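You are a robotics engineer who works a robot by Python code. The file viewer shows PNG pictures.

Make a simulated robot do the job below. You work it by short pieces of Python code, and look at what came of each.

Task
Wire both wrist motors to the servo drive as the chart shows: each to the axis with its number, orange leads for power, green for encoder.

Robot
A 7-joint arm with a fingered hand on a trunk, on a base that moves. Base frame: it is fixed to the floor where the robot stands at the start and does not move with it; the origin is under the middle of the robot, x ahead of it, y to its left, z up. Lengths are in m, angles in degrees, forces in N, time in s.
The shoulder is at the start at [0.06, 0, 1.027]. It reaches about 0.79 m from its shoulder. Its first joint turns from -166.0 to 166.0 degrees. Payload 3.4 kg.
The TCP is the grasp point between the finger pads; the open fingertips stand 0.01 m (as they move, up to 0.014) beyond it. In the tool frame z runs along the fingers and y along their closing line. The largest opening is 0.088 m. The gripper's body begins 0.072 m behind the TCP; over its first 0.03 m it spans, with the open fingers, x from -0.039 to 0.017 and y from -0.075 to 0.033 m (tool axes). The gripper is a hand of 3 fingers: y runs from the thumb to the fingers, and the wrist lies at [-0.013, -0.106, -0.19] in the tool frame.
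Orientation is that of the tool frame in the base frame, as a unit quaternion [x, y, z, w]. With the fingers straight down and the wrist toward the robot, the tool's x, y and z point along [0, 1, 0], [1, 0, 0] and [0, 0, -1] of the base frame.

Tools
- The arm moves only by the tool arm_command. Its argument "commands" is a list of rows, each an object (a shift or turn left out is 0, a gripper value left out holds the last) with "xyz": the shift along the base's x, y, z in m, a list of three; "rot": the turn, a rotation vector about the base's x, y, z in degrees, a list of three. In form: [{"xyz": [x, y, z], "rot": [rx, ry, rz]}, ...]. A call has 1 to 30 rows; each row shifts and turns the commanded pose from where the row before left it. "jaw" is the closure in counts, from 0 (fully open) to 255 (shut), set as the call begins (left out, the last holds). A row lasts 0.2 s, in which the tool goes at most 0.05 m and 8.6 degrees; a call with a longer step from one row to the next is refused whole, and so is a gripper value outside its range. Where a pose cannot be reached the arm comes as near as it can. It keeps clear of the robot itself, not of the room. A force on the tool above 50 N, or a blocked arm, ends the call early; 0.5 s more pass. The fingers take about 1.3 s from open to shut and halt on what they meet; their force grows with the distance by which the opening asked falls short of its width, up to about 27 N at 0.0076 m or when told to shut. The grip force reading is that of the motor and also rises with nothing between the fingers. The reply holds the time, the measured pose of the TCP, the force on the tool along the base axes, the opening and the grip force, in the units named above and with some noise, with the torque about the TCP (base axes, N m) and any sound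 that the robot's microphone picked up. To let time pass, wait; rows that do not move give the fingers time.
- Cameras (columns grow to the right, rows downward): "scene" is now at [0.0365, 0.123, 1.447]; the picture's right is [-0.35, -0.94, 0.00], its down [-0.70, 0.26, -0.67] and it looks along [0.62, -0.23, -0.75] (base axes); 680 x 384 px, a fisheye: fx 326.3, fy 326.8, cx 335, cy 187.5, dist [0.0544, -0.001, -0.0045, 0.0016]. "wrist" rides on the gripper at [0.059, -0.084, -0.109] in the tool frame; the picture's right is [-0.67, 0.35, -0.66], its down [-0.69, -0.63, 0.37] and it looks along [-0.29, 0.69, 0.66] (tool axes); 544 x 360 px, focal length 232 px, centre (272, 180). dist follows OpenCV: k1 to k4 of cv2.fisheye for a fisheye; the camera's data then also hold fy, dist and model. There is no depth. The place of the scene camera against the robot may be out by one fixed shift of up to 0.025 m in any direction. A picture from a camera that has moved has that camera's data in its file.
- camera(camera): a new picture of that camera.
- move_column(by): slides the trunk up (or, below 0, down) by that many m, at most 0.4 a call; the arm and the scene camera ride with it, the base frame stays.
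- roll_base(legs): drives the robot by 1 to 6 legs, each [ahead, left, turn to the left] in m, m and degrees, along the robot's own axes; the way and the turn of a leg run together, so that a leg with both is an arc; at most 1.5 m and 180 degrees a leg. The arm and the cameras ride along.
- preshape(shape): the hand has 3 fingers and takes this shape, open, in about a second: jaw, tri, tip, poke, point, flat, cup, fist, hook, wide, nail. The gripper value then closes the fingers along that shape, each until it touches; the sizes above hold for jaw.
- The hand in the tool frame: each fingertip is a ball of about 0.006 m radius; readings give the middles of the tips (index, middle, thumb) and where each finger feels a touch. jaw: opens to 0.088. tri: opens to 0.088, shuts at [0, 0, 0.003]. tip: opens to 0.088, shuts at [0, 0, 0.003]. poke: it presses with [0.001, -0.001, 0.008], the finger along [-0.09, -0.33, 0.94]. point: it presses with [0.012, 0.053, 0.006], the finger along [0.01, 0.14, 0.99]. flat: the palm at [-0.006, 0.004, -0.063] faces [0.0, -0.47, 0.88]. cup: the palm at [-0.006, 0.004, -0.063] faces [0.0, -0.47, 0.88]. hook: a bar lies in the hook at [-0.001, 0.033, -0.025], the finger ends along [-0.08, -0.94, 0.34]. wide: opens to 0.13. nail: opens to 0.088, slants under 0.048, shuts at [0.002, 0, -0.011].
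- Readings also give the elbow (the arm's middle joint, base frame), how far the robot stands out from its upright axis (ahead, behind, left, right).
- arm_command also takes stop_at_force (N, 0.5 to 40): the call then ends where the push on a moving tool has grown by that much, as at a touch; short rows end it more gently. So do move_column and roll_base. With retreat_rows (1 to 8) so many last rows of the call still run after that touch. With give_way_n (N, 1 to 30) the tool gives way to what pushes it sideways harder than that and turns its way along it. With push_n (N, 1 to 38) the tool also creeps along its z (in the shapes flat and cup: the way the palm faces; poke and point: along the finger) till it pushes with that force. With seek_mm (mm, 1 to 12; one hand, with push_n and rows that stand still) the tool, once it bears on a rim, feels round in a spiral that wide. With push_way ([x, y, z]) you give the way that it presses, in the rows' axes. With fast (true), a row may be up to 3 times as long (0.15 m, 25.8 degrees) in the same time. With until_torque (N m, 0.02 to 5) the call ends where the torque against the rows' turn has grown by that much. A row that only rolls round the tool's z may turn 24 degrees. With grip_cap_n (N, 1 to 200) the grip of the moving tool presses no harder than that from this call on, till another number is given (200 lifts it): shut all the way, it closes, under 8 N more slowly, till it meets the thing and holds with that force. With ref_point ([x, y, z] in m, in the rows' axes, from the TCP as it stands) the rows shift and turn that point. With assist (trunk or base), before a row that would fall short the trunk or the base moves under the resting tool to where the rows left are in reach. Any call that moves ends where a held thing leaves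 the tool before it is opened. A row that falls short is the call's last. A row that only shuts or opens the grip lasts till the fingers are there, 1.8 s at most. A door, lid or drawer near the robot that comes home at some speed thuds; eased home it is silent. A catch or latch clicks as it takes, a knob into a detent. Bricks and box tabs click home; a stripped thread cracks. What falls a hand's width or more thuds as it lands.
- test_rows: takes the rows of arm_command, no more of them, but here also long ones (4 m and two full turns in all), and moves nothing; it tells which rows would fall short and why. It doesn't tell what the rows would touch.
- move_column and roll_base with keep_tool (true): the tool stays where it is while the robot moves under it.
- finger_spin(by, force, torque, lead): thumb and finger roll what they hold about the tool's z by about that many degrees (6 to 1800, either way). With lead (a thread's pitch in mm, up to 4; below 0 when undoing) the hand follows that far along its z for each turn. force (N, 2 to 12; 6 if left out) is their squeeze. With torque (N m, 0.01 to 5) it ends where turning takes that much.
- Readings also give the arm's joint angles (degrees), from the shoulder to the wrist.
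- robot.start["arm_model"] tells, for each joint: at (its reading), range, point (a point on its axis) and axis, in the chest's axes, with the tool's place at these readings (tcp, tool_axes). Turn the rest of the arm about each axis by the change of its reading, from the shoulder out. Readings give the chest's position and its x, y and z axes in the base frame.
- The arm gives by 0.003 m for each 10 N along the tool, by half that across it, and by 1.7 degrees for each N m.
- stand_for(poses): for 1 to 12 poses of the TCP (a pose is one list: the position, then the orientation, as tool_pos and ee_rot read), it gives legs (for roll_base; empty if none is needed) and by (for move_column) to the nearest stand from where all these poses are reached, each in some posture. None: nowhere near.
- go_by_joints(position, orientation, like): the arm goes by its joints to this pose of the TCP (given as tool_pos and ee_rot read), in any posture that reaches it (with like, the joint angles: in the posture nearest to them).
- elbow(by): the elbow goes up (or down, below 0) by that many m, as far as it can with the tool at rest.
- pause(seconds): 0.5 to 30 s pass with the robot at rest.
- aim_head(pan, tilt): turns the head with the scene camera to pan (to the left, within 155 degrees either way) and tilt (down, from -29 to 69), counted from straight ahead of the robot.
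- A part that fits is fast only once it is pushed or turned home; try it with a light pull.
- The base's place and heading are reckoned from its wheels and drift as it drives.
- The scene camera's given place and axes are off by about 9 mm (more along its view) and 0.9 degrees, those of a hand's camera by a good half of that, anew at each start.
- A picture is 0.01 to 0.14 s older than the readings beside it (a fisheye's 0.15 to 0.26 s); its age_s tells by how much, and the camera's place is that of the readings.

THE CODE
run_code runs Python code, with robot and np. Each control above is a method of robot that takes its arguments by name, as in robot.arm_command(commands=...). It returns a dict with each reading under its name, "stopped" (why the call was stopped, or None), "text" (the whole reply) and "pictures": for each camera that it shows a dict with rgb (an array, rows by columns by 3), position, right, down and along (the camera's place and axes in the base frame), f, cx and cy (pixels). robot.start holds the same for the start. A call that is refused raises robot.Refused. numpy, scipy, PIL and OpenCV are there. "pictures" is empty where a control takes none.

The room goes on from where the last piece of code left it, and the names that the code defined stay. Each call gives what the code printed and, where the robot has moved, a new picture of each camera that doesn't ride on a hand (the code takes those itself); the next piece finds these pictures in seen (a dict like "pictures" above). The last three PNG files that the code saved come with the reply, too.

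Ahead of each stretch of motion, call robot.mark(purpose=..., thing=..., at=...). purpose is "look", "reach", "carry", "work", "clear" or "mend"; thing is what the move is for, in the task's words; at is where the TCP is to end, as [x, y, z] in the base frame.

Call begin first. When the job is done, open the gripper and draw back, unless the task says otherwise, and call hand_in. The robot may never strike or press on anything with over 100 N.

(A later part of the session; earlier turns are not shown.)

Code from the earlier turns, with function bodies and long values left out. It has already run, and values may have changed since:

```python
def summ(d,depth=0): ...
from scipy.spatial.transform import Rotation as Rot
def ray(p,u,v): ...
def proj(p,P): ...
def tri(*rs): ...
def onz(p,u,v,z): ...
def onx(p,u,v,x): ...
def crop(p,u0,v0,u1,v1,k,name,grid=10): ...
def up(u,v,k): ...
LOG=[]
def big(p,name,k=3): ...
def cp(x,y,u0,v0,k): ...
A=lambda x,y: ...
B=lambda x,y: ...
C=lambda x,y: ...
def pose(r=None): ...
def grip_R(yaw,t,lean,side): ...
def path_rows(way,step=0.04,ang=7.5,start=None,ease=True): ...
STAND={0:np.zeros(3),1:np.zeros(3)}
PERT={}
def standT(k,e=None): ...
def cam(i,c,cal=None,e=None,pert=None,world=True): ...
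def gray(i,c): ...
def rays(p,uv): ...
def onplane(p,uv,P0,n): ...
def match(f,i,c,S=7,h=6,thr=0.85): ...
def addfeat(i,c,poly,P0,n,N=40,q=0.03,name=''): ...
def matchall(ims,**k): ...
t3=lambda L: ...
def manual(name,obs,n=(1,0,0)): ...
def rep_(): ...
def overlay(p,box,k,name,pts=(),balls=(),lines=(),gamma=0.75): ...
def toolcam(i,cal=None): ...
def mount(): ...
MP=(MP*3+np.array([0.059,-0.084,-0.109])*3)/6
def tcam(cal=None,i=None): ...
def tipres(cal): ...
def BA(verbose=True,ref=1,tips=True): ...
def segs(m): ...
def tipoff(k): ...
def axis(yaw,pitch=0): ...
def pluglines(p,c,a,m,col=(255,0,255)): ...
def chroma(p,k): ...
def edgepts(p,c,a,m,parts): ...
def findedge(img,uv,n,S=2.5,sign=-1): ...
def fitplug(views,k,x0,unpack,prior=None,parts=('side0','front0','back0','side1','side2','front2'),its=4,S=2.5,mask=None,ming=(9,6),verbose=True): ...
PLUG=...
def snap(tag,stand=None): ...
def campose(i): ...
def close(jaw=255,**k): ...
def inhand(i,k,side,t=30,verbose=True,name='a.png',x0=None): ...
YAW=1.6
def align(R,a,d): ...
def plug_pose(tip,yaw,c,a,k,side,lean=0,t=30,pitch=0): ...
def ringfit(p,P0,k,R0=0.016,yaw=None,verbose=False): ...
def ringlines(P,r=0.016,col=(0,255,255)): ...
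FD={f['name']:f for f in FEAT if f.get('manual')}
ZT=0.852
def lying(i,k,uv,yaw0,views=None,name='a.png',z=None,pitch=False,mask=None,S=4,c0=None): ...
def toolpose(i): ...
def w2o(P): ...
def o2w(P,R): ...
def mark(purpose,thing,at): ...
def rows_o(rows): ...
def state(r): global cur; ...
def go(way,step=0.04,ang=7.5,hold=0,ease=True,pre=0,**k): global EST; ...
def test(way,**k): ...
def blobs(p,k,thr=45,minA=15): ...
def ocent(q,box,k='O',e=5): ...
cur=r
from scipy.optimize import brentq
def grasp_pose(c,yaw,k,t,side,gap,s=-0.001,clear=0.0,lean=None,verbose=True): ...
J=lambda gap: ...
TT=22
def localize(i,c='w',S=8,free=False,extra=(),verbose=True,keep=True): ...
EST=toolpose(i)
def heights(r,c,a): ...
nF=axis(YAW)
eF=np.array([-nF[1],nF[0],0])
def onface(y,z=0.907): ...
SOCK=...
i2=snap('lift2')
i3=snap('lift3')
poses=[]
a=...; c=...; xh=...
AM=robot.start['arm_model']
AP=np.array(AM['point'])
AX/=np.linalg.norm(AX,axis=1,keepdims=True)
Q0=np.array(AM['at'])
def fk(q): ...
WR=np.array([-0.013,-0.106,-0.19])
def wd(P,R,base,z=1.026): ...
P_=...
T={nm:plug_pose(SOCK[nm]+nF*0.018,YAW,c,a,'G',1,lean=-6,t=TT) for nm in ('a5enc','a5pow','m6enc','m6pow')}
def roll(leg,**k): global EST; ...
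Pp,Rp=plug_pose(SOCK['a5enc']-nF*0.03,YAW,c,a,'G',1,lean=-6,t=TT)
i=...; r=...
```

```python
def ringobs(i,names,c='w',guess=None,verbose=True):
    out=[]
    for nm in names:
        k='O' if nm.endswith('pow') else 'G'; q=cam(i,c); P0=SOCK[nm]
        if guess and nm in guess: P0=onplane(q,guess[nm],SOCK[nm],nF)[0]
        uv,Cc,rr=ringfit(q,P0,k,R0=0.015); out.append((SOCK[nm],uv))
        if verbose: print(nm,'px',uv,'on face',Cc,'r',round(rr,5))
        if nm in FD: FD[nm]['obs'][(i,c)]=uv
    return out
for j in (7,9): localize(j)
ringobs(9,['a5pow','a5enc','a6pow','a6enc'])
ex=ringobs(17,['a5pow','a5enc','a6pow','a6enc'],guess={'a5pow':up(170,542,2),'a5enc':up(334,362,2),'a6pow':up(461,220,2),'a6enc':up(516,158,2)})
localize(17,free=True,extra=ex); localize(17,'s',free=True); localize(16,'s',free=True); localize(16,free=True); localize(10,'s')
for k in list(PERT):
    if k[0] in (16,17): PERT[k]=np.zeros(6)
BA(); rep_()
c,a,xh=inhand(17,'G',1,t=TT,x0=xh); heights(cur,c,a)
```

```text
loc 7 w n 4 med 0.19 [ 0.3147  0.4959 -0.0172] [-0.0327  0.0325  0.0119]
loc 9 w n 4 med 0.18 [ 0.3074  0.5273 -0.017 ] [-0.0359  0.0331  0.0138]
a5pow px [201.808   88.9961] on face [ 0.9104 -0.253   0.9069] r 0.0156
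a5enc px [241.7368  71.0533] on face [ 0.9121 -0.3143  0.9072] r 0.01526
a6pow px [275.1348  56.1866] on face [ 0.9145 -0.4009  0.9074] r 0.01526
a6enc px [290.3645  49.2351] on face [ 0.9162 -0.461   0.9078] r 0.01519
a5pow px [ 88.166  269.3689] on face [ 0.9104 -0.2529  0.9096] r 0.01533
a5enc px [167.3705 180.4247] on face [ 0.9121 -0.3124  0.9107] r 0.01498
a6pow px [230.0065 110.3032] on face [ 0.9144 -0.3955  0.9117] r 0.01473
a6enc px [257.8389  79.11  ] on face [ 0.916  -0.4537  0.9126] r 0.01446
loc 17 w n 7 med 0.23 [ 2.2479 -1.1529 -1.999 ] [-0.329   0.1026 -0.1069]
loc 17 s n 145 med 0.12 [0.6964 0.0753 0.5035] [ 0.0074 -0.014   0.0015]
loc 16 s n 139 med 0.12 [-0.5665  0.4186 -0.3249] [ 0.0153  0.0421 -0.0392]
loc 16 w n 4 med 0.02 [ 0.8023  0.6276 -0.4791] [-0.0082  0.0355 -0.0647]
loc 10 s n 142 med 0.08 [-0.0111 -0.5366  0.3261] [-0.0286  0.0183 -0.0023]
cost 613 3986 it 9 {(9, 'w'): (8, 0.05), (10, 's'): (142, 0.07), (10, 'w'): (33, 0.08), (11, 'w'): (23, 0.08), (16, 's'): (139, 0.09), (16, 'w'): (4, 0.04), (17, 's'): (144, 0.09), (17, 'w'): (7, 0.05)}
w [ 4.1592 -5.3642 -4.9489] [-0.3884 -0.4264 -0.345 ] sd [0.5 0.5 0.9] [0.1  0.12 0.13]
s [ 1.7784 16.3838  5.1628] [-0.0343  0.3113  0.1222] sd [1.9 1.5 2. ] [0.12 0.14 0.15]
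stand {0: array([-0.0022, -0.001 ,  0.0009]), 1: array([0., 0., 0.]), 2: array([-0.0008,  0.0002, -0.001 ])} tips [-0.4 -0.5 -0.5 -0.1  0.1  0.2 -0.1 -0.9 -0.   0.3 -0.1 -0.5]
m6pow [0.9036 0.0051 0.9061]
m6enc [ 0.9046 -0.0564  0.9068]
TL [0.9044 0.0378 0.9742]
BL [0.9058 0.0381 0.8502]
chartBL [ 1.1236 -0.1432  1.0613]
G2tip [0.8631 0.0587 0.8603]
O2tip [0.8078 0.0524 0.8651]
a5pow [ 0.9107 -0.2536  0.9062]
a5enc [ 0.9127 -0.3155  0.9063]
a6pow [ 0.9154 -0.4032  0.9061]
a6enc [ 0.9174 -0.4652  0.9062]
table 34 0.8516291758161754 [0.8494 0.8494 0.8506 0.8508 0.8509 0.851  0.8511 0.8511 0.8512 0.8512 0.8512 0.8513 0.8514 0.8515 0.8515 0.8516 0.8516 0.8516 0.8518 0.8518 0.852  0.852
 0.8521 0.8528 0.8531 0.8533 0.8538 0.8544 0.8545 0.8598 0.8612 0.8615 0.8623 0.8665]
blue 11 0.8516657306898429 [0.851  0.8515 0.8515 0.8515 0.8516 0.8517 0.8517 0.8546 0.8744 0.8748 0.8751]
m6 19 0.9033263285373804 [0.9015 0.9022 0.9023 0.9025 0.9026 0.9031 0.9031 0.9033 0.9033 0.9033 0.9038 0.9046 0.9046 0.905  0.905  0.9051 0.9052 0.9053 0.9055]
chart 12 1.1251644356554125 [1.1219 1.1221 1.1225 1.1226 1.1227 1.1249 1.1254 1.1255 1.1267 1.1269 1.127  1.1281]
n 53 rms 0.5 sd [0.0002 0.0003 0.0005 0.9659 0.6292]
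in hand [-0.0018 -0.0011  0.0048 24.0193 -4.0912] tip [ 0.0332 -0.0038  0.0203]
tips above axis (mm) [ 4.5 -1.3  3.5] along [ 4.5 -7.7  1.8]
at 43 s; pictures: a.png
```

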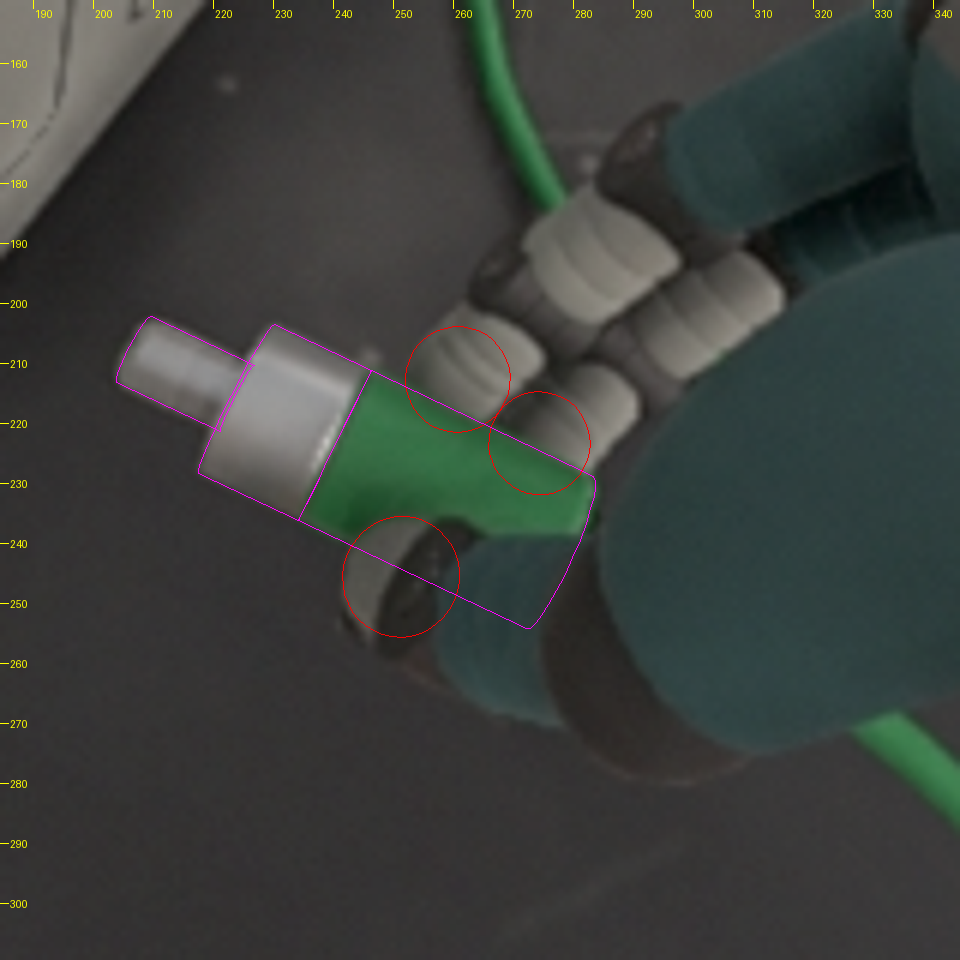

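```python
for nm in SOCK: SOCK[nm]=FD[nm]['P'].copy()
DF=float(np.mean([v@nF for v in SOCK.values()])); ZT=0.8516
for nm in SOCK: SOCK[nm]+=nF*(DF-SOCK[nm]@nF)
def rel(i,nm,c,a,k,name='b.png'):
    P,R=toolpose(i); tip=P+R.apply(c+a*tipoff(k)); d=tip-SOCK[nm]; aw=R.apply(a)
    print('tip - socket (in, left, up) mm',np.round([d@nF*1000,d@eF*1000,d[2]*1000],1),'axis yaw,pitch',np.round([np.degrees(np.arctan2(aw[1],aw[0]))-YAW,np.degrees(np.arcsin(aw[2]))],1))
    if name:
        q=cam(i,'w'); u,v=proj(q,(tip+SOCK[nm])/2)[0].astype(int)
        overlay(q,(u-55,v-50,u+85,v+70),7,name,lines=pluglines(q,P+R.apply(c),aw,PLUG[k])+ringlines(SOCK[nm],0.0152)+ringlines(SOCK[nm],PLUG[k]['rp']))
    return d
EST=toolpose(17); rel(17,'a5enc',c,a,'G',None)
def aim(nm,depth,c,a,k):
    R=align(EST[1],a,nF); return SOCK[nm]+nF*depth-R.apply(c+a*tipoff(k)),R
P,R=aim('a5enc',-0.004,c,a,'G')
mark('carry','rear green lead, left plug to AXIS 5 encoder',P)
r=go([(P,R)],step=0.01,hold=1)
i=snap('nearA5E'); ex=ringobs(i,['a5pow','a6pow','a6enc']); localize(i,extra=ex)
c,a,xh=inhand(i,'G',1,t=TT,x0=xh,name=None); heights(cur,c,a); rel(i,'a5enc',c,a,'G')
```

```text
tip - socket (in, left, up) mm [-31.1   2.7  -1.8] axis yaw,pitch [ 2.3 -2.5]
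{'stopped': None, 'clock': 44.8, 'tool_pos': [0.8702, -0.3161, 0.9114], 'ft_force': [-0.3, -0.2, -0.4], 'wrist_torque': [-0.01, -0.02, -0.04], 'finger_gap': 0.0109, 'grasp_force': 8.2, 'joint angles': [-22.8, 61.0, -61.7, 69.6, 30.0, 44.7, 77.8]}
   ['fingertips: [[0.0047, 0.0109, 0.0036], [-0.0085, 0.0122, 0.0032], [0.0015, -0.0134, 0.0027]]', 'touch: [[0.0057, 0.0086, 0.0053], [-0.0095, 0.008, 0.0025], [0.0007, -0.0085, 0.0031]]']
snap 18 nearA5E
a5pow px [137.6793 301.363 ] on face [ 0.9109 -0.2544  0.9068] r 0.01572
a6pow px [251.2766 127.0596] on face [ 0.915  -0.4018  0.9091] r 0.01562
a6enc px [273.4227  93.016 ] on face [ 0.9167 -0.4602  0.9102] r 0.01521
loc 18 w n 6 med 0.27 [-0.2324  0.7393 -0.1608] [-0.062  -0.0013  0.0348]
n 51 rms 0.5 sd [0.0002 0.0004 0.0005 0.9579 0.6233]
in hand [-0.0004 -0.0015  0.0044 19.8624 -5.2748] tip [ 0.0355 -0.005   0.0174]
tips above axis (mm) [ 2.5 -1.6  2.3] along [ 3.4 -9.2  2.3]
tip - socket (in, left, up) mm [-3.8  1.4  4.9] axis yaw,pitch [1.  4.4]
at 45 s; pictures: scene, b.png
```

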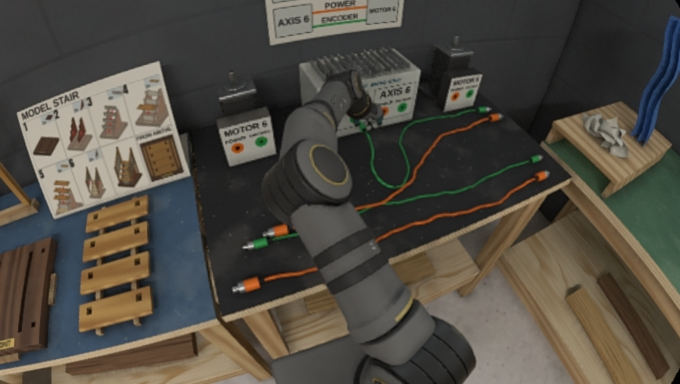

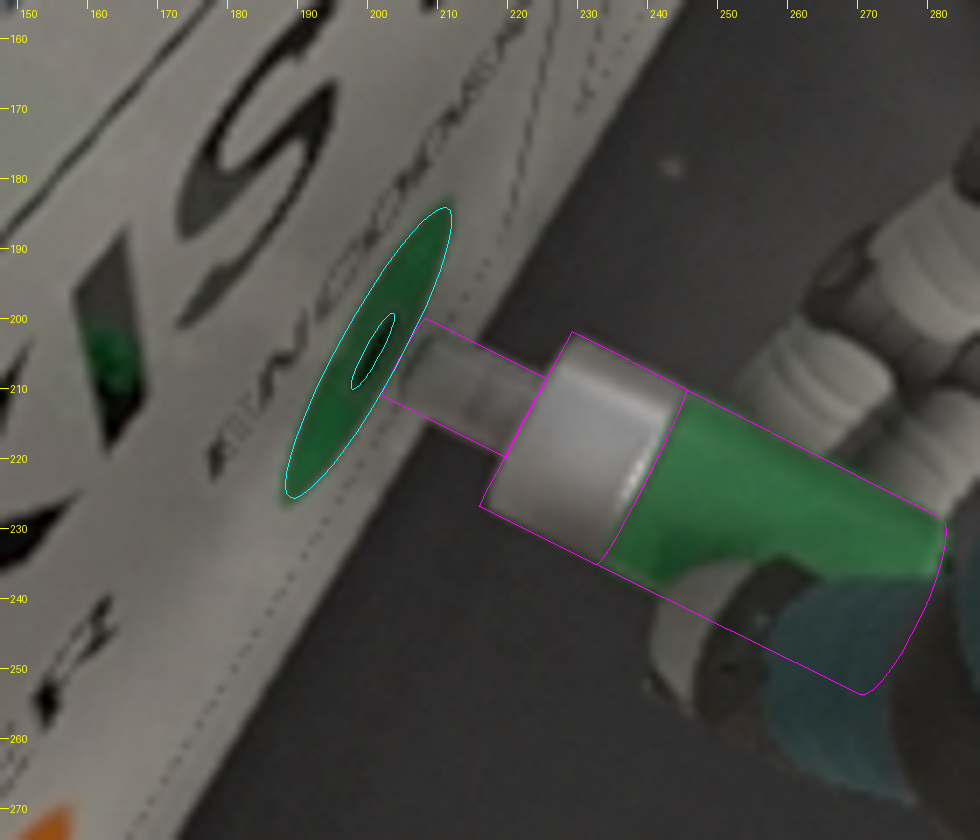

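```python
def inhand(i,k,side,t=22,yaw0=0,verbose=True,name='a.png',x0=None,st=2.5,sy=3,w=2.5):
    q=tcam(i=i); tips=np.array(LOG[i]['r']['fingertips']); ym=((tips[0,1]+tips[1,1])/2+tips[2,1])/2
    tc=LOG[i]['r'].get('touch')
    try:
        tc=np.array(tc,float); ym=0.5*ym+0.5*((tc[0,1]+tc[1,1])/2+tc[2,1])/2
    except Exception: pass
    def un(x):
        th,ya=np.radians(x[3:5]); return x[:3],np.array([side*np.cos(th)*np.cos(ya),np.sin(ya),np.sin(th)*np.cos(ya)]),PLUG[k]
    tuv=proj(q,tips); I=q['rgb'].astype(float)
    def mask(p,uv,kind):
        if np.linalg.norm(uv-tuv[2])<14: return True
        u,v=np.round(uv).astype(int); pt=I[v-2:v+3,u-2:u+3].reshape(-1,3)
        return ((pt[:,2]>pt[:,0]*1.15)&(pt[:,2]>0.85*pt[:,1])&(pt[:,1]>35)).sum()>2
    x0=x0 if x0 is not None else [-0.001,ym,0.004,t,0]
    def pr(x):
        c,a,_=un(x); y0=c[1]-a[1]*(c[0]+0.001)/a[0]
        return np.array([(y0-ym)/0.0008,(x[3]-t)/st,(x[4]-yaw0)/sy])*w
    x=fitplug([q],k,x0,un,prior=pr,parts=('side0','front0','back0','side1','side2','front2','front1'),its=6,S=4,mask=mask,verbose=verbose)
    c,a,_=un(x)
    if name: overlay(q,(185,150,345,310),6,name,lines=pluglines(q,c,a,PLUG[k]),balls=[(t_,0.006,(255,0,0)) for t_ in tips])
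    if verbose: print('in hand',x,'tip',c+a*tipoff(k))
    return c,a,x
for j in (12,13,15,16,17,18):
    c,a,x_=inhand(j,'G',1,x0=xh,yaw0=-2,name=None)
xh=x_; rel(18,'a5enc',c,a,'G',None)
localize(18,'s'); q=cam(18,'s'); P,R=toolpose(18)
overlay(q,(340,95,400,150),15,'a.png',lines=pluglines(q,P+R.apply(c),R.apply(a),PLUG['G'])+ringlines(SOCK['a5enc'],0.0152))
```

```text
n 52 rms 0.55 sd [0.0001 0.0003 0.0004 0.6459 0.4511]
in hand [-0.0018 -0.0002  0.0043 21.8253 -1.6594] tip [ 0.0338 -0.0014  0.0186]
n 48 rms 0.59 sd [0.0002 0.0003 0.0004 0.6571 0.4467]
in hand [-0.0018 -0.001   0.0045 21.5984 -3.585 ] tip [ 0.0338 -0.0034  0.0186]
n 49 rms 0.56 sd [0.0001 0.0003 0.0004 0.6349 0.4385]
in hand [-0.0015 -0.0011  0.0046 21.7329 -1.6957] tip [ 0.0341 -0.0022  0.0188]
n 52 rms 0.56 sd [0.0001 0.0002 0.0004 0.6373 0.4388]
in hand [-0.0016 -0.0012  0.0041 22.2954 -1.3865] tip [ 0.0338 -0.0021  0.0186]
n 52 rms 0.52 sd [0.0002 0.0003 0.0004 0.6588 0.4445]
in hand [-0.0017 -0.0012  0.0047 23.4696 -4.2564] tip [ 0.0334 -0.004   0.02  ]
n 52 rms 0.62 sd [0.0002 0.0003 0.0004 0.7017 0.469 ]
in hand [-0.0009 -0.0009  0.0051 21.4354 -4.3749] tip [ 0.0347 -0.0039  0.0191]
tip - socket (in, left, up) mm [-3.9  0.4  2.9] axis yaw,pitch [0.2 2.7]
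loc 18 s n 150 med 0.1 [ 0.4602 -0.4896  0.5132] [-0.0118 -0.0193 -0.024 ]
at 45 s; pictures: a.png
```

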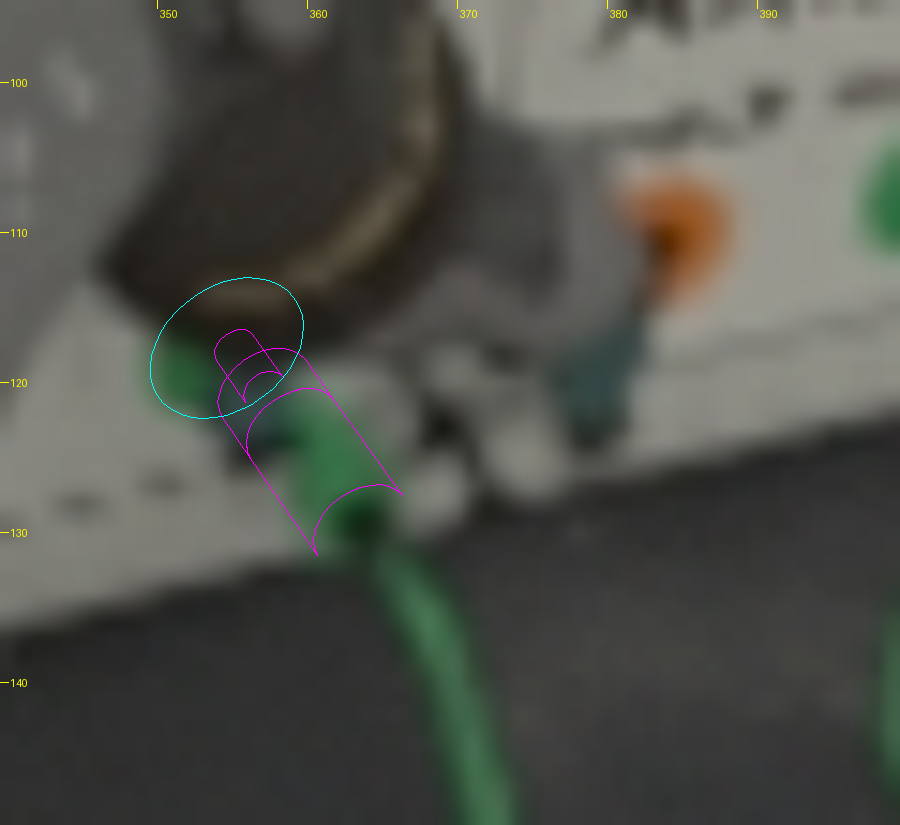

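```python
EST=toolpose(18)
P0,R=aim('a5enc',-0.002,c,a,'G'); P1,_=aim('a5enc',0.014,c,a,'G')
mark('work','rear green lead, plug into AXIS 5 encoder',P1)
r=go([(P0,R)],step=0.004)
r=go([(P1,R)],step=0.002,ease=False,stop_at_force=4)
i=snap('inA5E'); ex=ringobs(i,['a5pow','a6pow','a6enc'],verbose=False); localize(i,extra=ex)
c2,a2,x2=inhand(i,'G',1,x0=xh,yaw0=-2,name=None); heights(cur,c2,a2); rel(i,'a5enc',c2,a2,'G')
```

```text
{'stopped': None, 'clock': 46.1, 'tool_pos': [0.8726, -0.3172, 0.9094], 'ft_force': [-0.5, -0.3, 0.6], 'wrist_torque': [-0.02, 0.0, -0.03], 'finger_gap': 0.0109, 'grasp_force': 8.2, 'joint angles': [-20.6, 62.9, -61.7, 64.4, 29.0, 49.6, 78.6]}
   ['fingertips: [[0.0047, 0.0109, 0.0036], [-0.0085, 0.0122, 0.0032], [0.0015, -0.0134, 0.0027]]', 'touch: [[0.0052, 0.0079, 0.0053], [-0.009, 0.0079, 0.0026], [0.0004, -0.0086, 0.0026]]']
{'stopped': "stopped in row 5: the force on the tool changed by as much as was asked; the commanded pose now lies on the row's line, as far along as the tool got", 'clock': 47.8, 'tool_pos': [0.8756, -0.3182, 0.9123], 'ft_force': [-1.5, 0.2, -0.6], 'wrist_torque': [0.0, 0.01, -0.01], 'finger_gap': 0.0123, 'grasp_force': 12.6, 'joint angles': [-19.8, 63.6, -61.5, 62.6, 29.0, 50.4, 79.1]}
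   ['fingertips: [[0.0046, 0.0112, 0.0026], [-0.0085, 0.0122, 0.0032], [0.0006, -0.0131, 0.0021]]', 'touch: [[0.0028, 0.0081, 0.0044], [-0.0087, 0.0077, 0.0028], [-0.0007, -0.0088, 0.0031]]', "stopped in row 5: the force on the tool changed by as much as was asked; the commanded pose now lies on the row's line, as far along as the tool got"]
snap 19 inA5E
loc 19 w n 5 med 0.31 [-0.4658  0.0922  0.0551] [-0.0341  0.0119  0.035 ]
n 45 rms 0.56 sd [0.0002 0.0003 0.0004 0.8176 0.5405]
in hand [-0.0025 -0.0006  0.0048 22.943  -3.2738] tip [ 0.0328 -0.0027  0.0197]
tips above axis (mm) [ 4.8 -0.9  3.7] along [ 5.  -6.9  2.5]
tip - socket (in, left, up) mm [ 0.3 -1.2 -0.7] axis yaw,pitch [-1.2 -1.7]
at 49 s; pictures: scene, b.png
```

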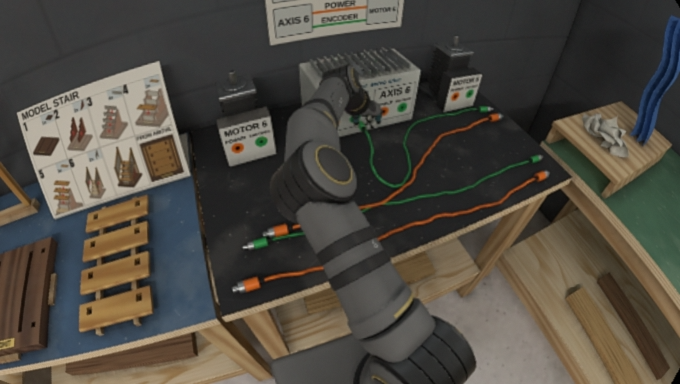

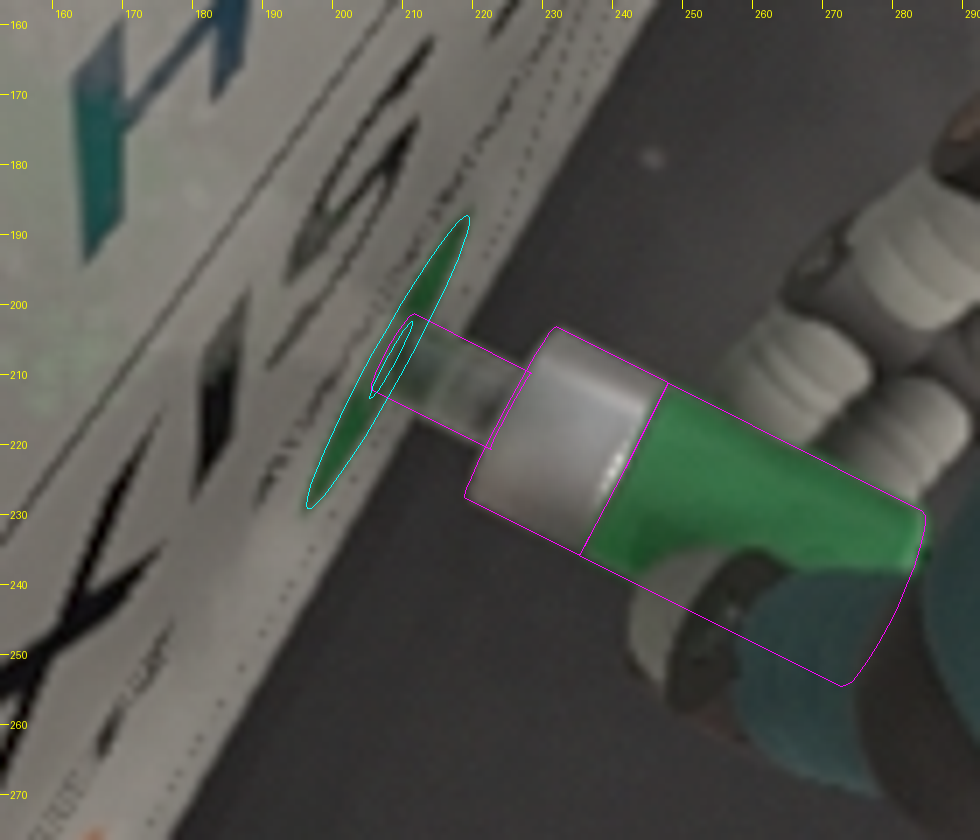

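```python
def nFo(): 
    Rz,_=standT(LOG[-1]['stand']); return (Rz.T@nF).tolist()
r=robot.arm_command(commands=[dict(xyz=[0,0,0])]*3,jaw=255,grip_cap_n=17,push_n=14,push_way=nFo(),seek_mm=3); state(r)
i=snap('seekA5E'); localize(i)
c2,a2,x2=inhand(i,'G',1,x0=x2,yaw0=-2,name=None); heights(cur,c2,a2); rel(i,'a5enc',c2,a2,'G')
```

```text
{'stopped': 'stopped in row 3: the held thing left the tool; the commanded pose is now the measured one', 'clock': 59.8, 'tool_pos': [0.8859, -0.316, 0.9163], 'ft_force': [0.9, 0.1, 0.5], 'wrist_torque': [0.05, 0.02, 0.01], 'finger_gap': 0.0001, 'grasp_force': 11.1, 'joint angles': [-16.4, 66.7, -61.8, 53.2, 27.7, 57.3, 83.2]}
   ['mean force: [-5.15, 0.12, 1.1]', 'fingertips: [[0.0049, 0.0052, 0.0037], [-0.0088, 0.0036, 0.0032], [0.0005, -0.0043, 0.0035]]', 'the tool went since the first touch: [0.0098, 0.0026, 0.0045]', 'stopped in row 3: the held thing left the tool; the commanded pose is now the measured one']
snap 20 seekA5E
localize: too few 0
n 8 rms 0.49 sd [0.0003 0.0004 0.0009 0.9408 1.0815]
in hand [ 0.0078 -0.0004 -0.0194 22.2753 -2.7161] tip [ 0.0433 -0.0022 -0.0049]
tips above axis (mm) [-22.5 -27.2 -24. ] along [ 5.8 -7.   2.1]
tip - socket (in, left, up) mm [11.7 -4.  30.7] axis yaw,pitch [-3.7 -2.6]
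at 60 s; pictures: scene, b.png
```

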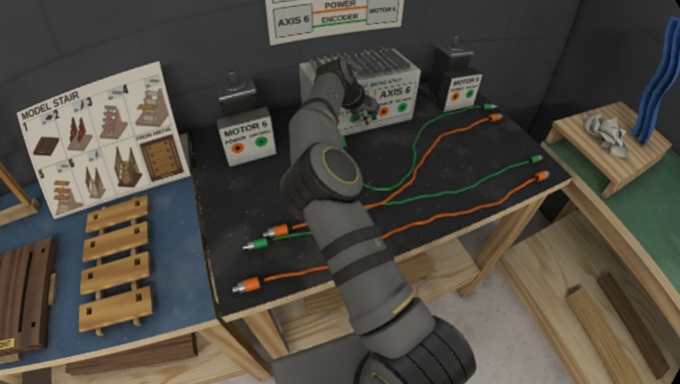

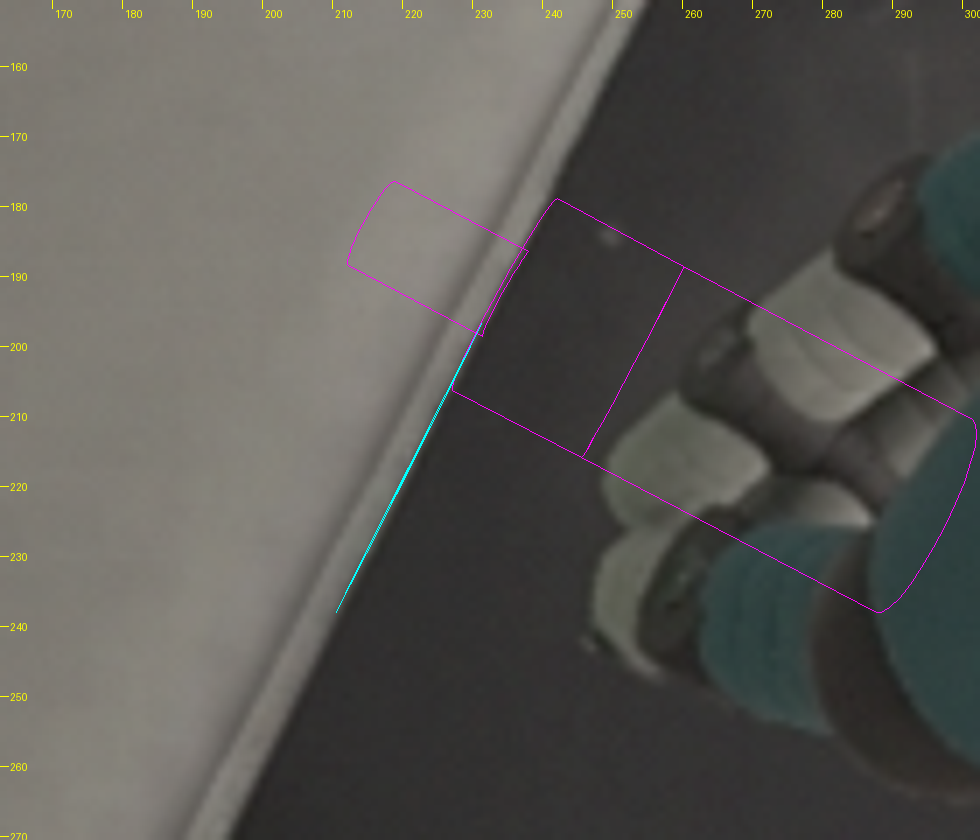

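```python
EST=o2w(*campose(20))
i=snap('drop2'); big(LOG[20]['w'],'w.png',2); big(LOG[i]['w'],'a.png',2); crop(LOG[i]['s'],280,80,520,240,6,'b.png',20)
```

```text
snap 21 drop2
at 60 s; pictures: w.png, a.png, b.png
```

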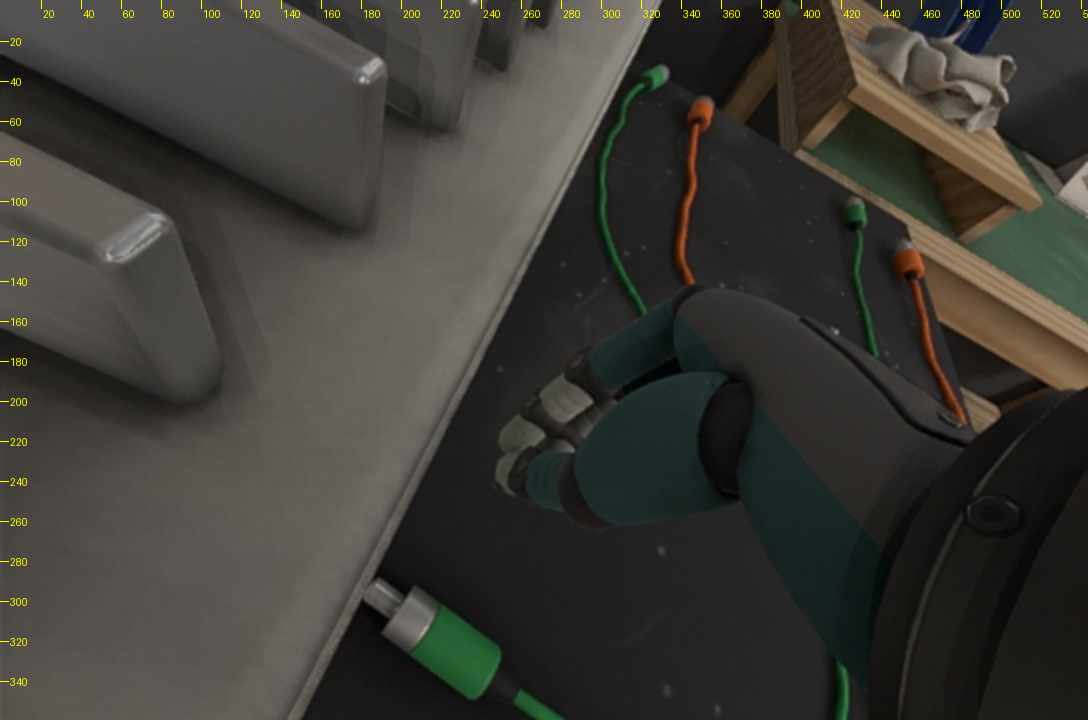

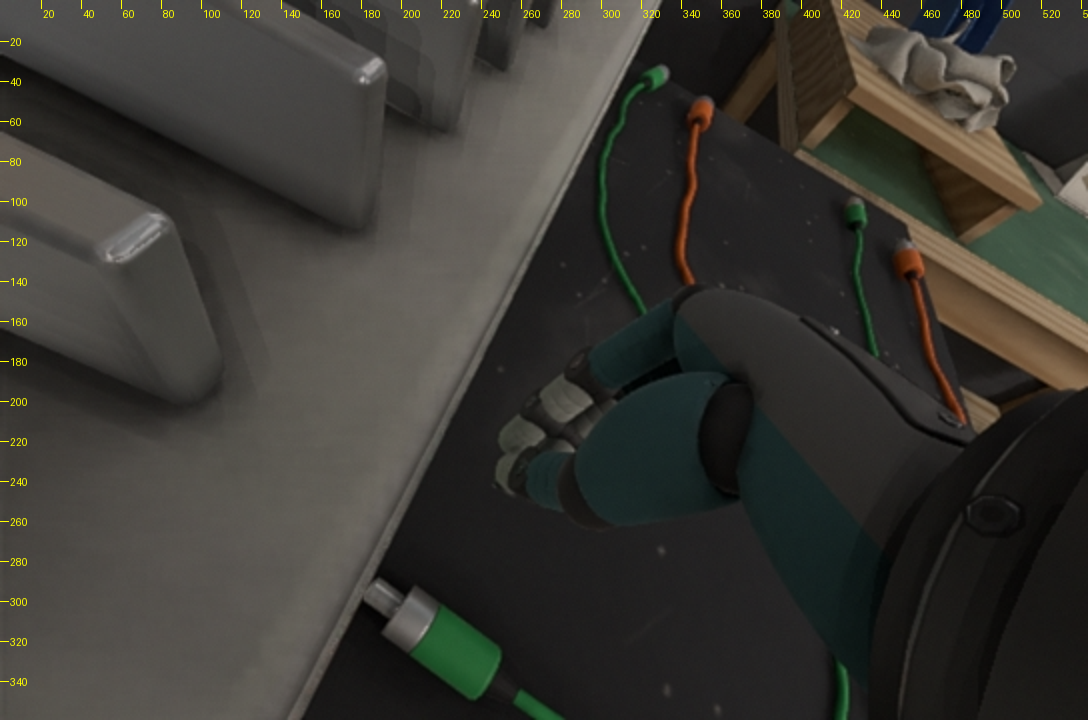

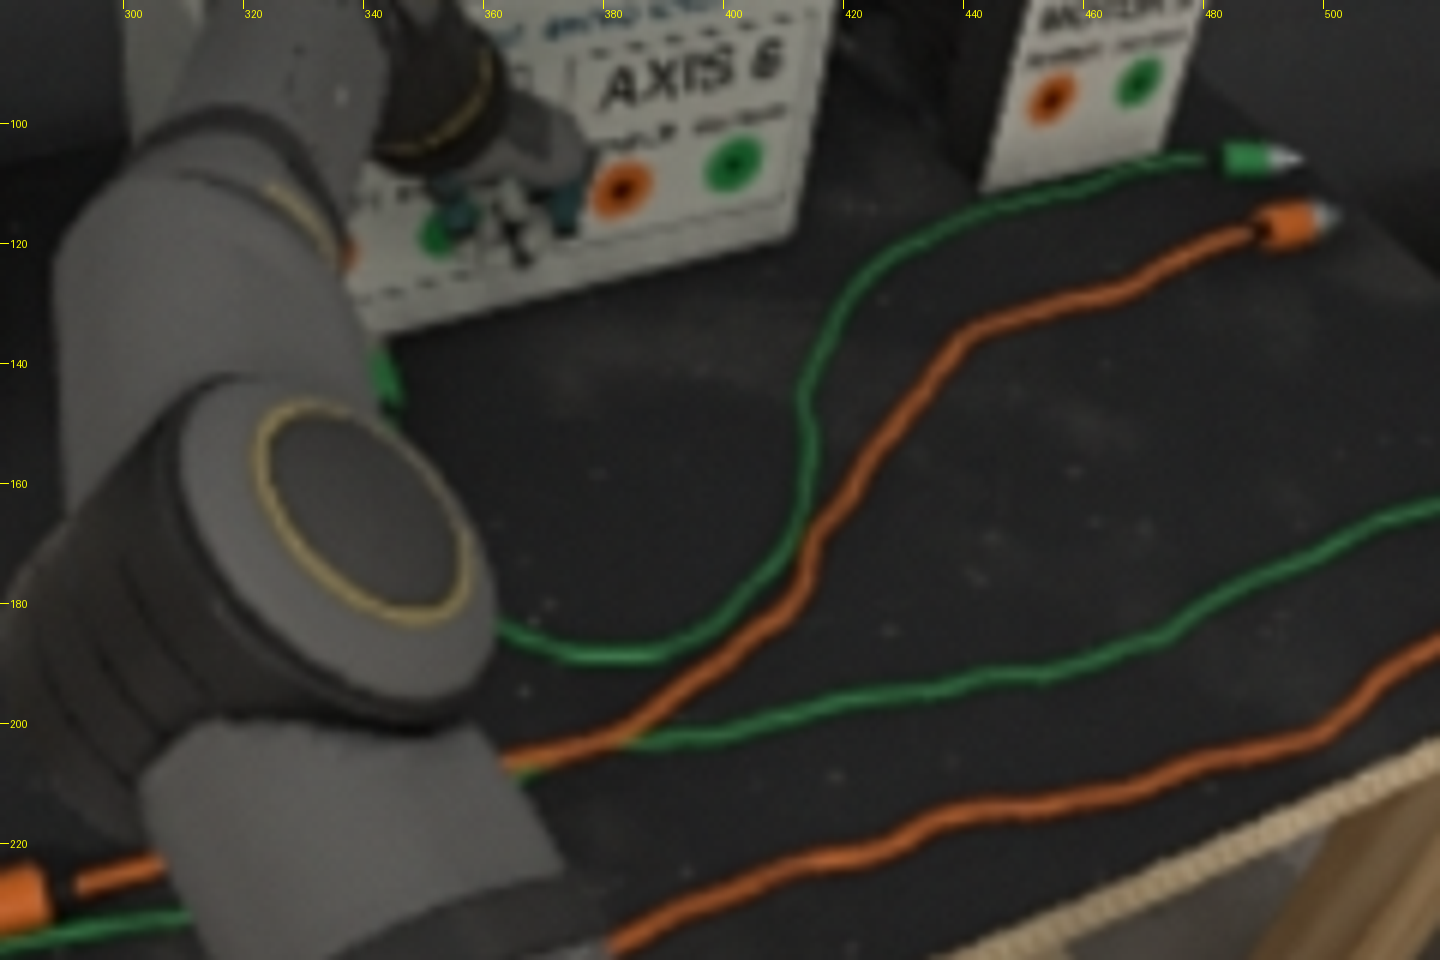

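```python
xg=lying(21,'G',up(456,655,2),12,S=5)
def tips_(g): h=g/2+0.006; return np.array([[0.0052,h-0.001,0.003],[-0.0091,h,0.003],[0.0003,-h-0.0005,0.0023]])
def grasp_pose(c,yaw,k,t,side,gap,s=-0.001,clear=0.0,lean=None,verbose=True):
    rad=np.array([0.0074,0.0074,0.0074])
    def f(l): z=grip_R(yaw,t,l,side).apply(tips_(2*PLUG[k]['r']-0.002))[:,2]-rad; return min(z[0],z[1])-z[2]
    if lean is None: lean=brentq(f,-20,20)
    R=grip_R(yaw,t,lean,side); T=R.apply(tips_(gap)); mid=((T[0]+T[1])/2+T[2])/2
    P=np.array(c)+axis(yaw)*s-mid; P[2]=ZT+clear-(T[:,2]-rad).min()
    if verbose: print('lean',round(lean,1),'tip heights',(P[2]+T[:,2]-ZT)*1000,'P',P)
    return P,R,lean
TT=20
Pg,Rg,ln=grasp_pose(xg[:3],xg[3],'G',TT,1,0.028,s=0.0)
print('camera',Pg+Rg.apply(MP))
way=[(EST[0]+[-0.028,0.008,0.002],EST[1]),(Pg+[-0.012,-0.002,0.03],Rg),(Pg+[-0.002,0,0.02],Rg)]
test(way)
mark('mend','rear green lead, left plug',Pg)
r=go(way,step=0.02,jaw=J(0.028))
i=snap('preG2Lb'); ex=ringobs(i,['a5pow','a5enc'],verbose=False); localize(i,extra=ex); big(LOG[i]['w'],'w.png',2)
xg=lying(i,'G',(0,0),xg[3],c0=xg[:3],S=6)
```

```text
n 36 rms 0.86 sd [0.0001 0.0001 0.0004 0.2863 0.2897]
lying G [ 0.8725 -0.2633  0.8607 -2.3254 -0.0048]
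lean 7.7 tip heights [13.7275  9.0158  7.4   ] P [ 0.8724 -0.2634  0.8638]
camera [ 0.8942 -0.1646  0.974 ]
4 every row is in reach
{'stopped': None, 'clock': 61.5, 'tool_pos': [0.8707, -0.2618, 0.8832], 'ft_force': [-0.6, -0.5, 0.5], 'wrist_torque': [0.0, 0.02, -0.02], 'finger_gap': 0.0285, 'grasp_force': 0.0, 'joint angles': [-35.1, 72.0, -68.4, 69.0, 20.8, 47.6, 92.2]}
   ['fingertips: [[0.0054, 0.0205, 0.0028], [-0.0094, 0.02, 0.0039], [-0.0005, -0.0209, 0.0023]]']
snap 22 preG2Lb
loc 22 w n 4 med 0.34 [ 0.7722 -0.8252 -1.0395] [-0.0257  0.078   0.0106]
n 55 rms 0.5 sd [0.0001 0.0003 0.0004 0.3688 0.2865]
lying G [  0.8723  -0.2647   0.8603 -10.0716  -0.024 ]
at 62 s; pictures: scene, w.png, a.png
```

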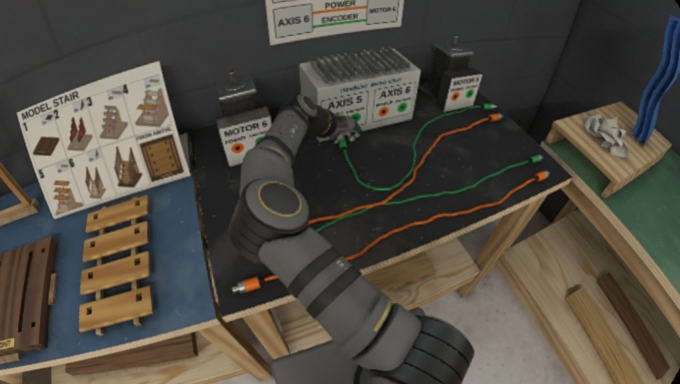

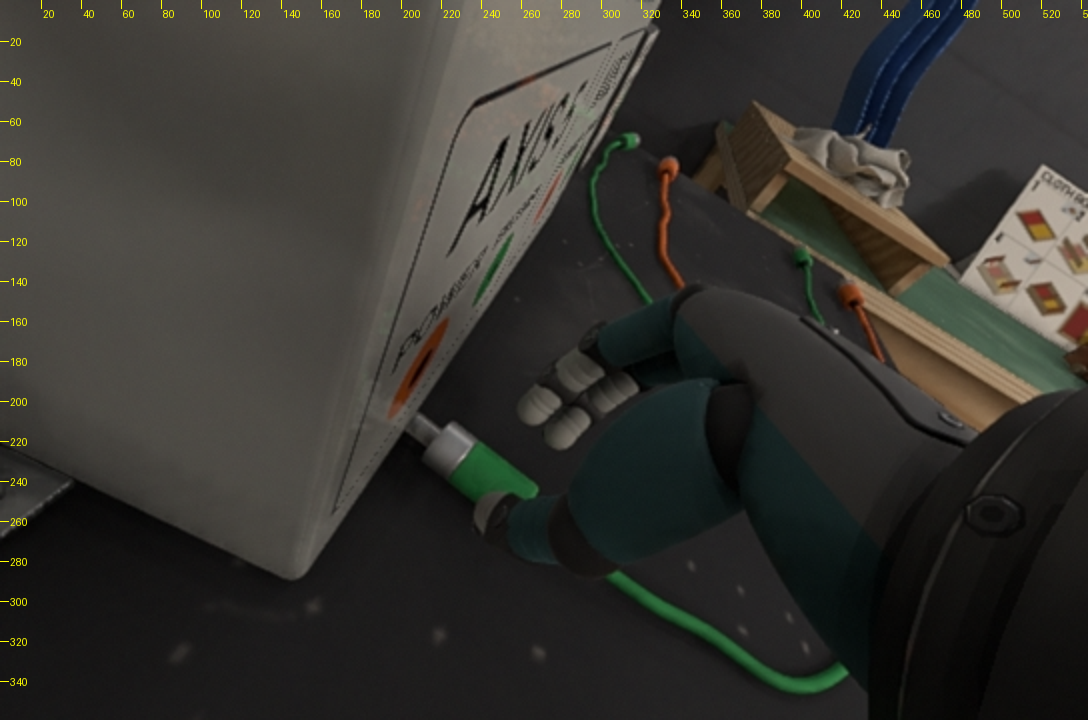

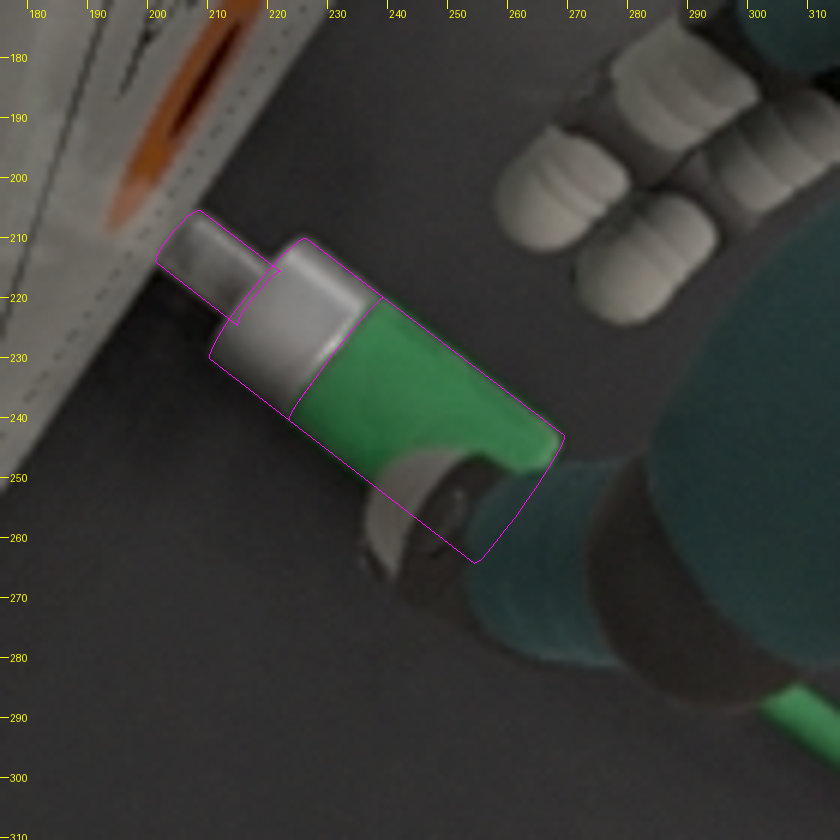

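```python
EST=toolpose(22)
Pg,Rg,ln=grasp_pose(xg[:3],-8,'G',TT,1,0.028,s=0.0)
mark('mend','rear green lead, left plug',Pg)
r=go([(Pg+[0,0,0.012],Rg),(Pg+[0,0,-0.002],Rg)],step=0.005,stop_at_force=7)
r=robot.arm_command(commands=[dict(xyz=[0,0,-0.0003])]*2+[dict(xyz=[0,0,0])]*3,jaw=255,grip_cap_n=12); state(r); EST=(EST[0]+[0,0,-0.0006],EST[1])
i=snap('gripG2Lb'); c,a,xh=inhand(i,'G',1,t=TT,yaw0=0); heights(cur,c,a)
def contacts(r,c,a):
    try: T=np.array(r['touch'],float)-c
    except Exception: print('touch',r.get('touch')); return
    u=np.cross(a,[0,1,0]); u/=np.linalg.norm(u); u*=-np.sign(u[2]); print('contacts above axis (mm)',(T@u*1000).round(1),'along',(T@a*1000).round(1),'side',(T@np.cross(u,a)*1000).round(1))
contacts(cur,c,a)
```

```text
lean 7.7 tip heights [13.7275  9.0158  7.4   ] P [ 0.8722 -0.2648  0.8638]
{'stopped': None, 'clock': 63.1, 'tool_pos': [0.8742, -0.2654, 0.8631], 'ft_force': [-0.8, 1.0, 4.4], 'wrist_torque': [0.09, 0.01, -0.02], 'finger_gap': 0.0288, 'grasp_force': 0.0, 'joint angles': [-32.0, 77.0, -68.5, 61.9, 21.2, 53.5, 99.1]}
   ['fingertips: [[0.0054, 0.0205, 0.0028], [-0.0094, 0.02, 0.0039], [0.0004, -0.0206, 0.0022]]', 'touch: [-, -, [-0.0047, -0.0208, 0.0089]]']
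{'stopped': None, 'clock': 65.0, 'tool_pos': [0.8725, -0.2652, 0.8621], 'ft_force': [1.2, 0.3, 4.9], 'wrist_torque': [-0.03, 0.02, 0.04], 'finger_gap': 0.0135, 'grasp_force': 12.5, 'joint angles': [-32.1, 77.1, -68.5, 62.0, 21.2, 53.3, 99.2]}
   ['mean force: [1.35, -0.42, 5.04]', 'fingertips: [[0.0055, 0.0105, 0.0034], [-0.0102, 0.01, 0.0034], [0.0014, -0.0156, 0.0021]]', 'touch: [[0.0056, 0.007, 0.003], [-0.0112, 0.0073, 0.006], [0.0001, -0.0113, 0.0025]]']
snap 23 gripG2Lb
n 50 rms 0.45 sd [0.0001 0.0003 0.0004 0.6545 0.4498]
in hand [-0.001  -0.0024  0.0021 18.7641  2.5538] tip [ 0.0353 -0.0007  0.0144]
tips above axis (mm) [ 0.9 -4.2  0.8] along [ 7.1 -7.8  1.7]
contacts above axis (mm) [ 1.3 -7.  -0. ] along [ 6.9 -8.   0.8] side [ -9.1 -10.1   8.9]
at 65 s; pictures: scene, a.png
```

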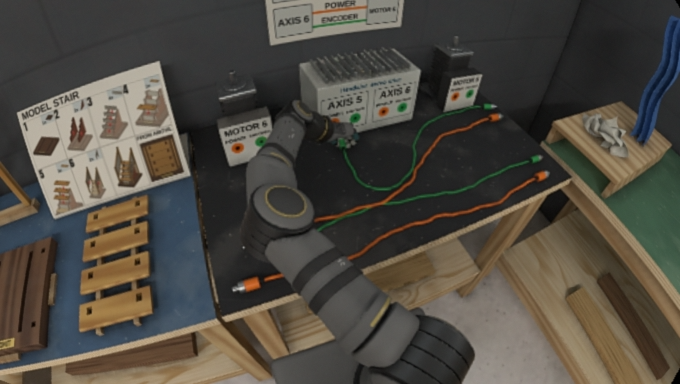

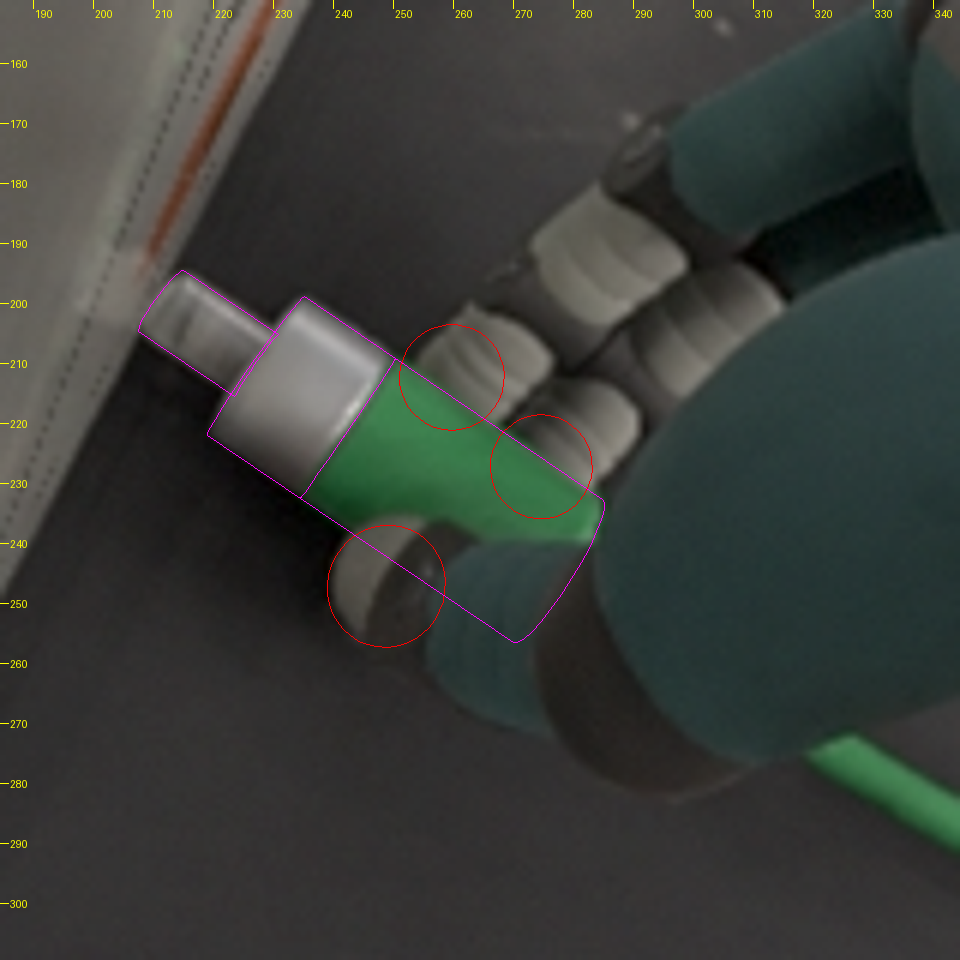

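```python
EST=(EST[0]+[0,0,0.0],EST[1])
Pp,Rp=plug_pose(SOCK['a5enc']-nF*0.008,YAW,c,a,'G',1,lean=-6,t=TT)
mark('carry','rear green lead, left plug to AXIS 5 encoder',Pp)
r=go([(EST[0]+[-0.008,0,0.014],EST[1]),(Pp+[-0.012,0.012,-0.002],Rp),(Pp,Rp)],step=0.02,hold=1)
i=snap('nearA5E'); ex=ringobs(i,['a5pow','a5enc','a6pow','a6enc']); localize(i,extra=ex)
c,a,xh=inhand(i,'G',1,t=TT,x0=xh,yaw0=0,name='a.png'); heights(cur,c,a); contacts(cur,c,a); rel(i,'a5enc',c,a,'G')
```

```text
{'stopped': None, 'clock': 66.8, 'tool_pos': [0.8682, -0.3192, 0.9074], 'ft_force': [-0.4, -0.9, -0.2], 'wrist_torque': [0.0, 0.01, -0.04], 'finger_gap': 0.0135, 'grasp_force': 8.1, 'joint angles': [-18.7, 58.7, -56.2, 67.9, 26.5, 45.0, 69.8]}
   ['fingertips: [[0.0055, 0.0105, 0.0034], [-0.0097, 0.01, 0.0031], [0.0014, -0.0156, 0.0021]]', 'touch: [[0.0053, 0.0071, 0.0034], [-0.009, 0.0056, 0.0024], [0.0, -0.0111, 0.0036]]']
snap 24 nearA5E
a5pow px [121.0059 280.8669] on face [ 0.9109 -0.2541  0.8992] r 0.01655
a5enc px [200.5721 191.9097] on face [ 0.9127 -0.3187  0.9001] r 0.01614
a6pow px [263.0336 122.2798] on face [ 0.9152 -0.4097  0.9008] r 0.01646
a6enc px [290.2635  91.7281] on face [ 0.917  -0.4721  0.902 ] r 0.01671
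loc 24 w n 6 med 0.24 [-1.2195 -0.5413 -0.146 ] [-0.0123 -0.0215  0.0209]
n 54 rms 0.46 sd [0.0001 0.0002 0.0004 0.6305 0.4355]
in hand [-0.0011 -0.0025  0.0029 18.2141  1.7959] tip [ 0.0353 -0.0013  0.0149]
tips above axis (mm) [ 1.6 -2.9  1.6] along [ 6.8 -7.8  1.7]
contacts above axis (mm) [ 1.5 -2.  -0.3] along [ 6.5 -7.5  0.9] side [-9.4 -8.3  8.7]
tip - socket (in, left, up) mm [-8.2  0.4 -1.5] axis yaw,pitch [0.8 0.5]
at 67 s; pictures: scene, a.png, b.png
```

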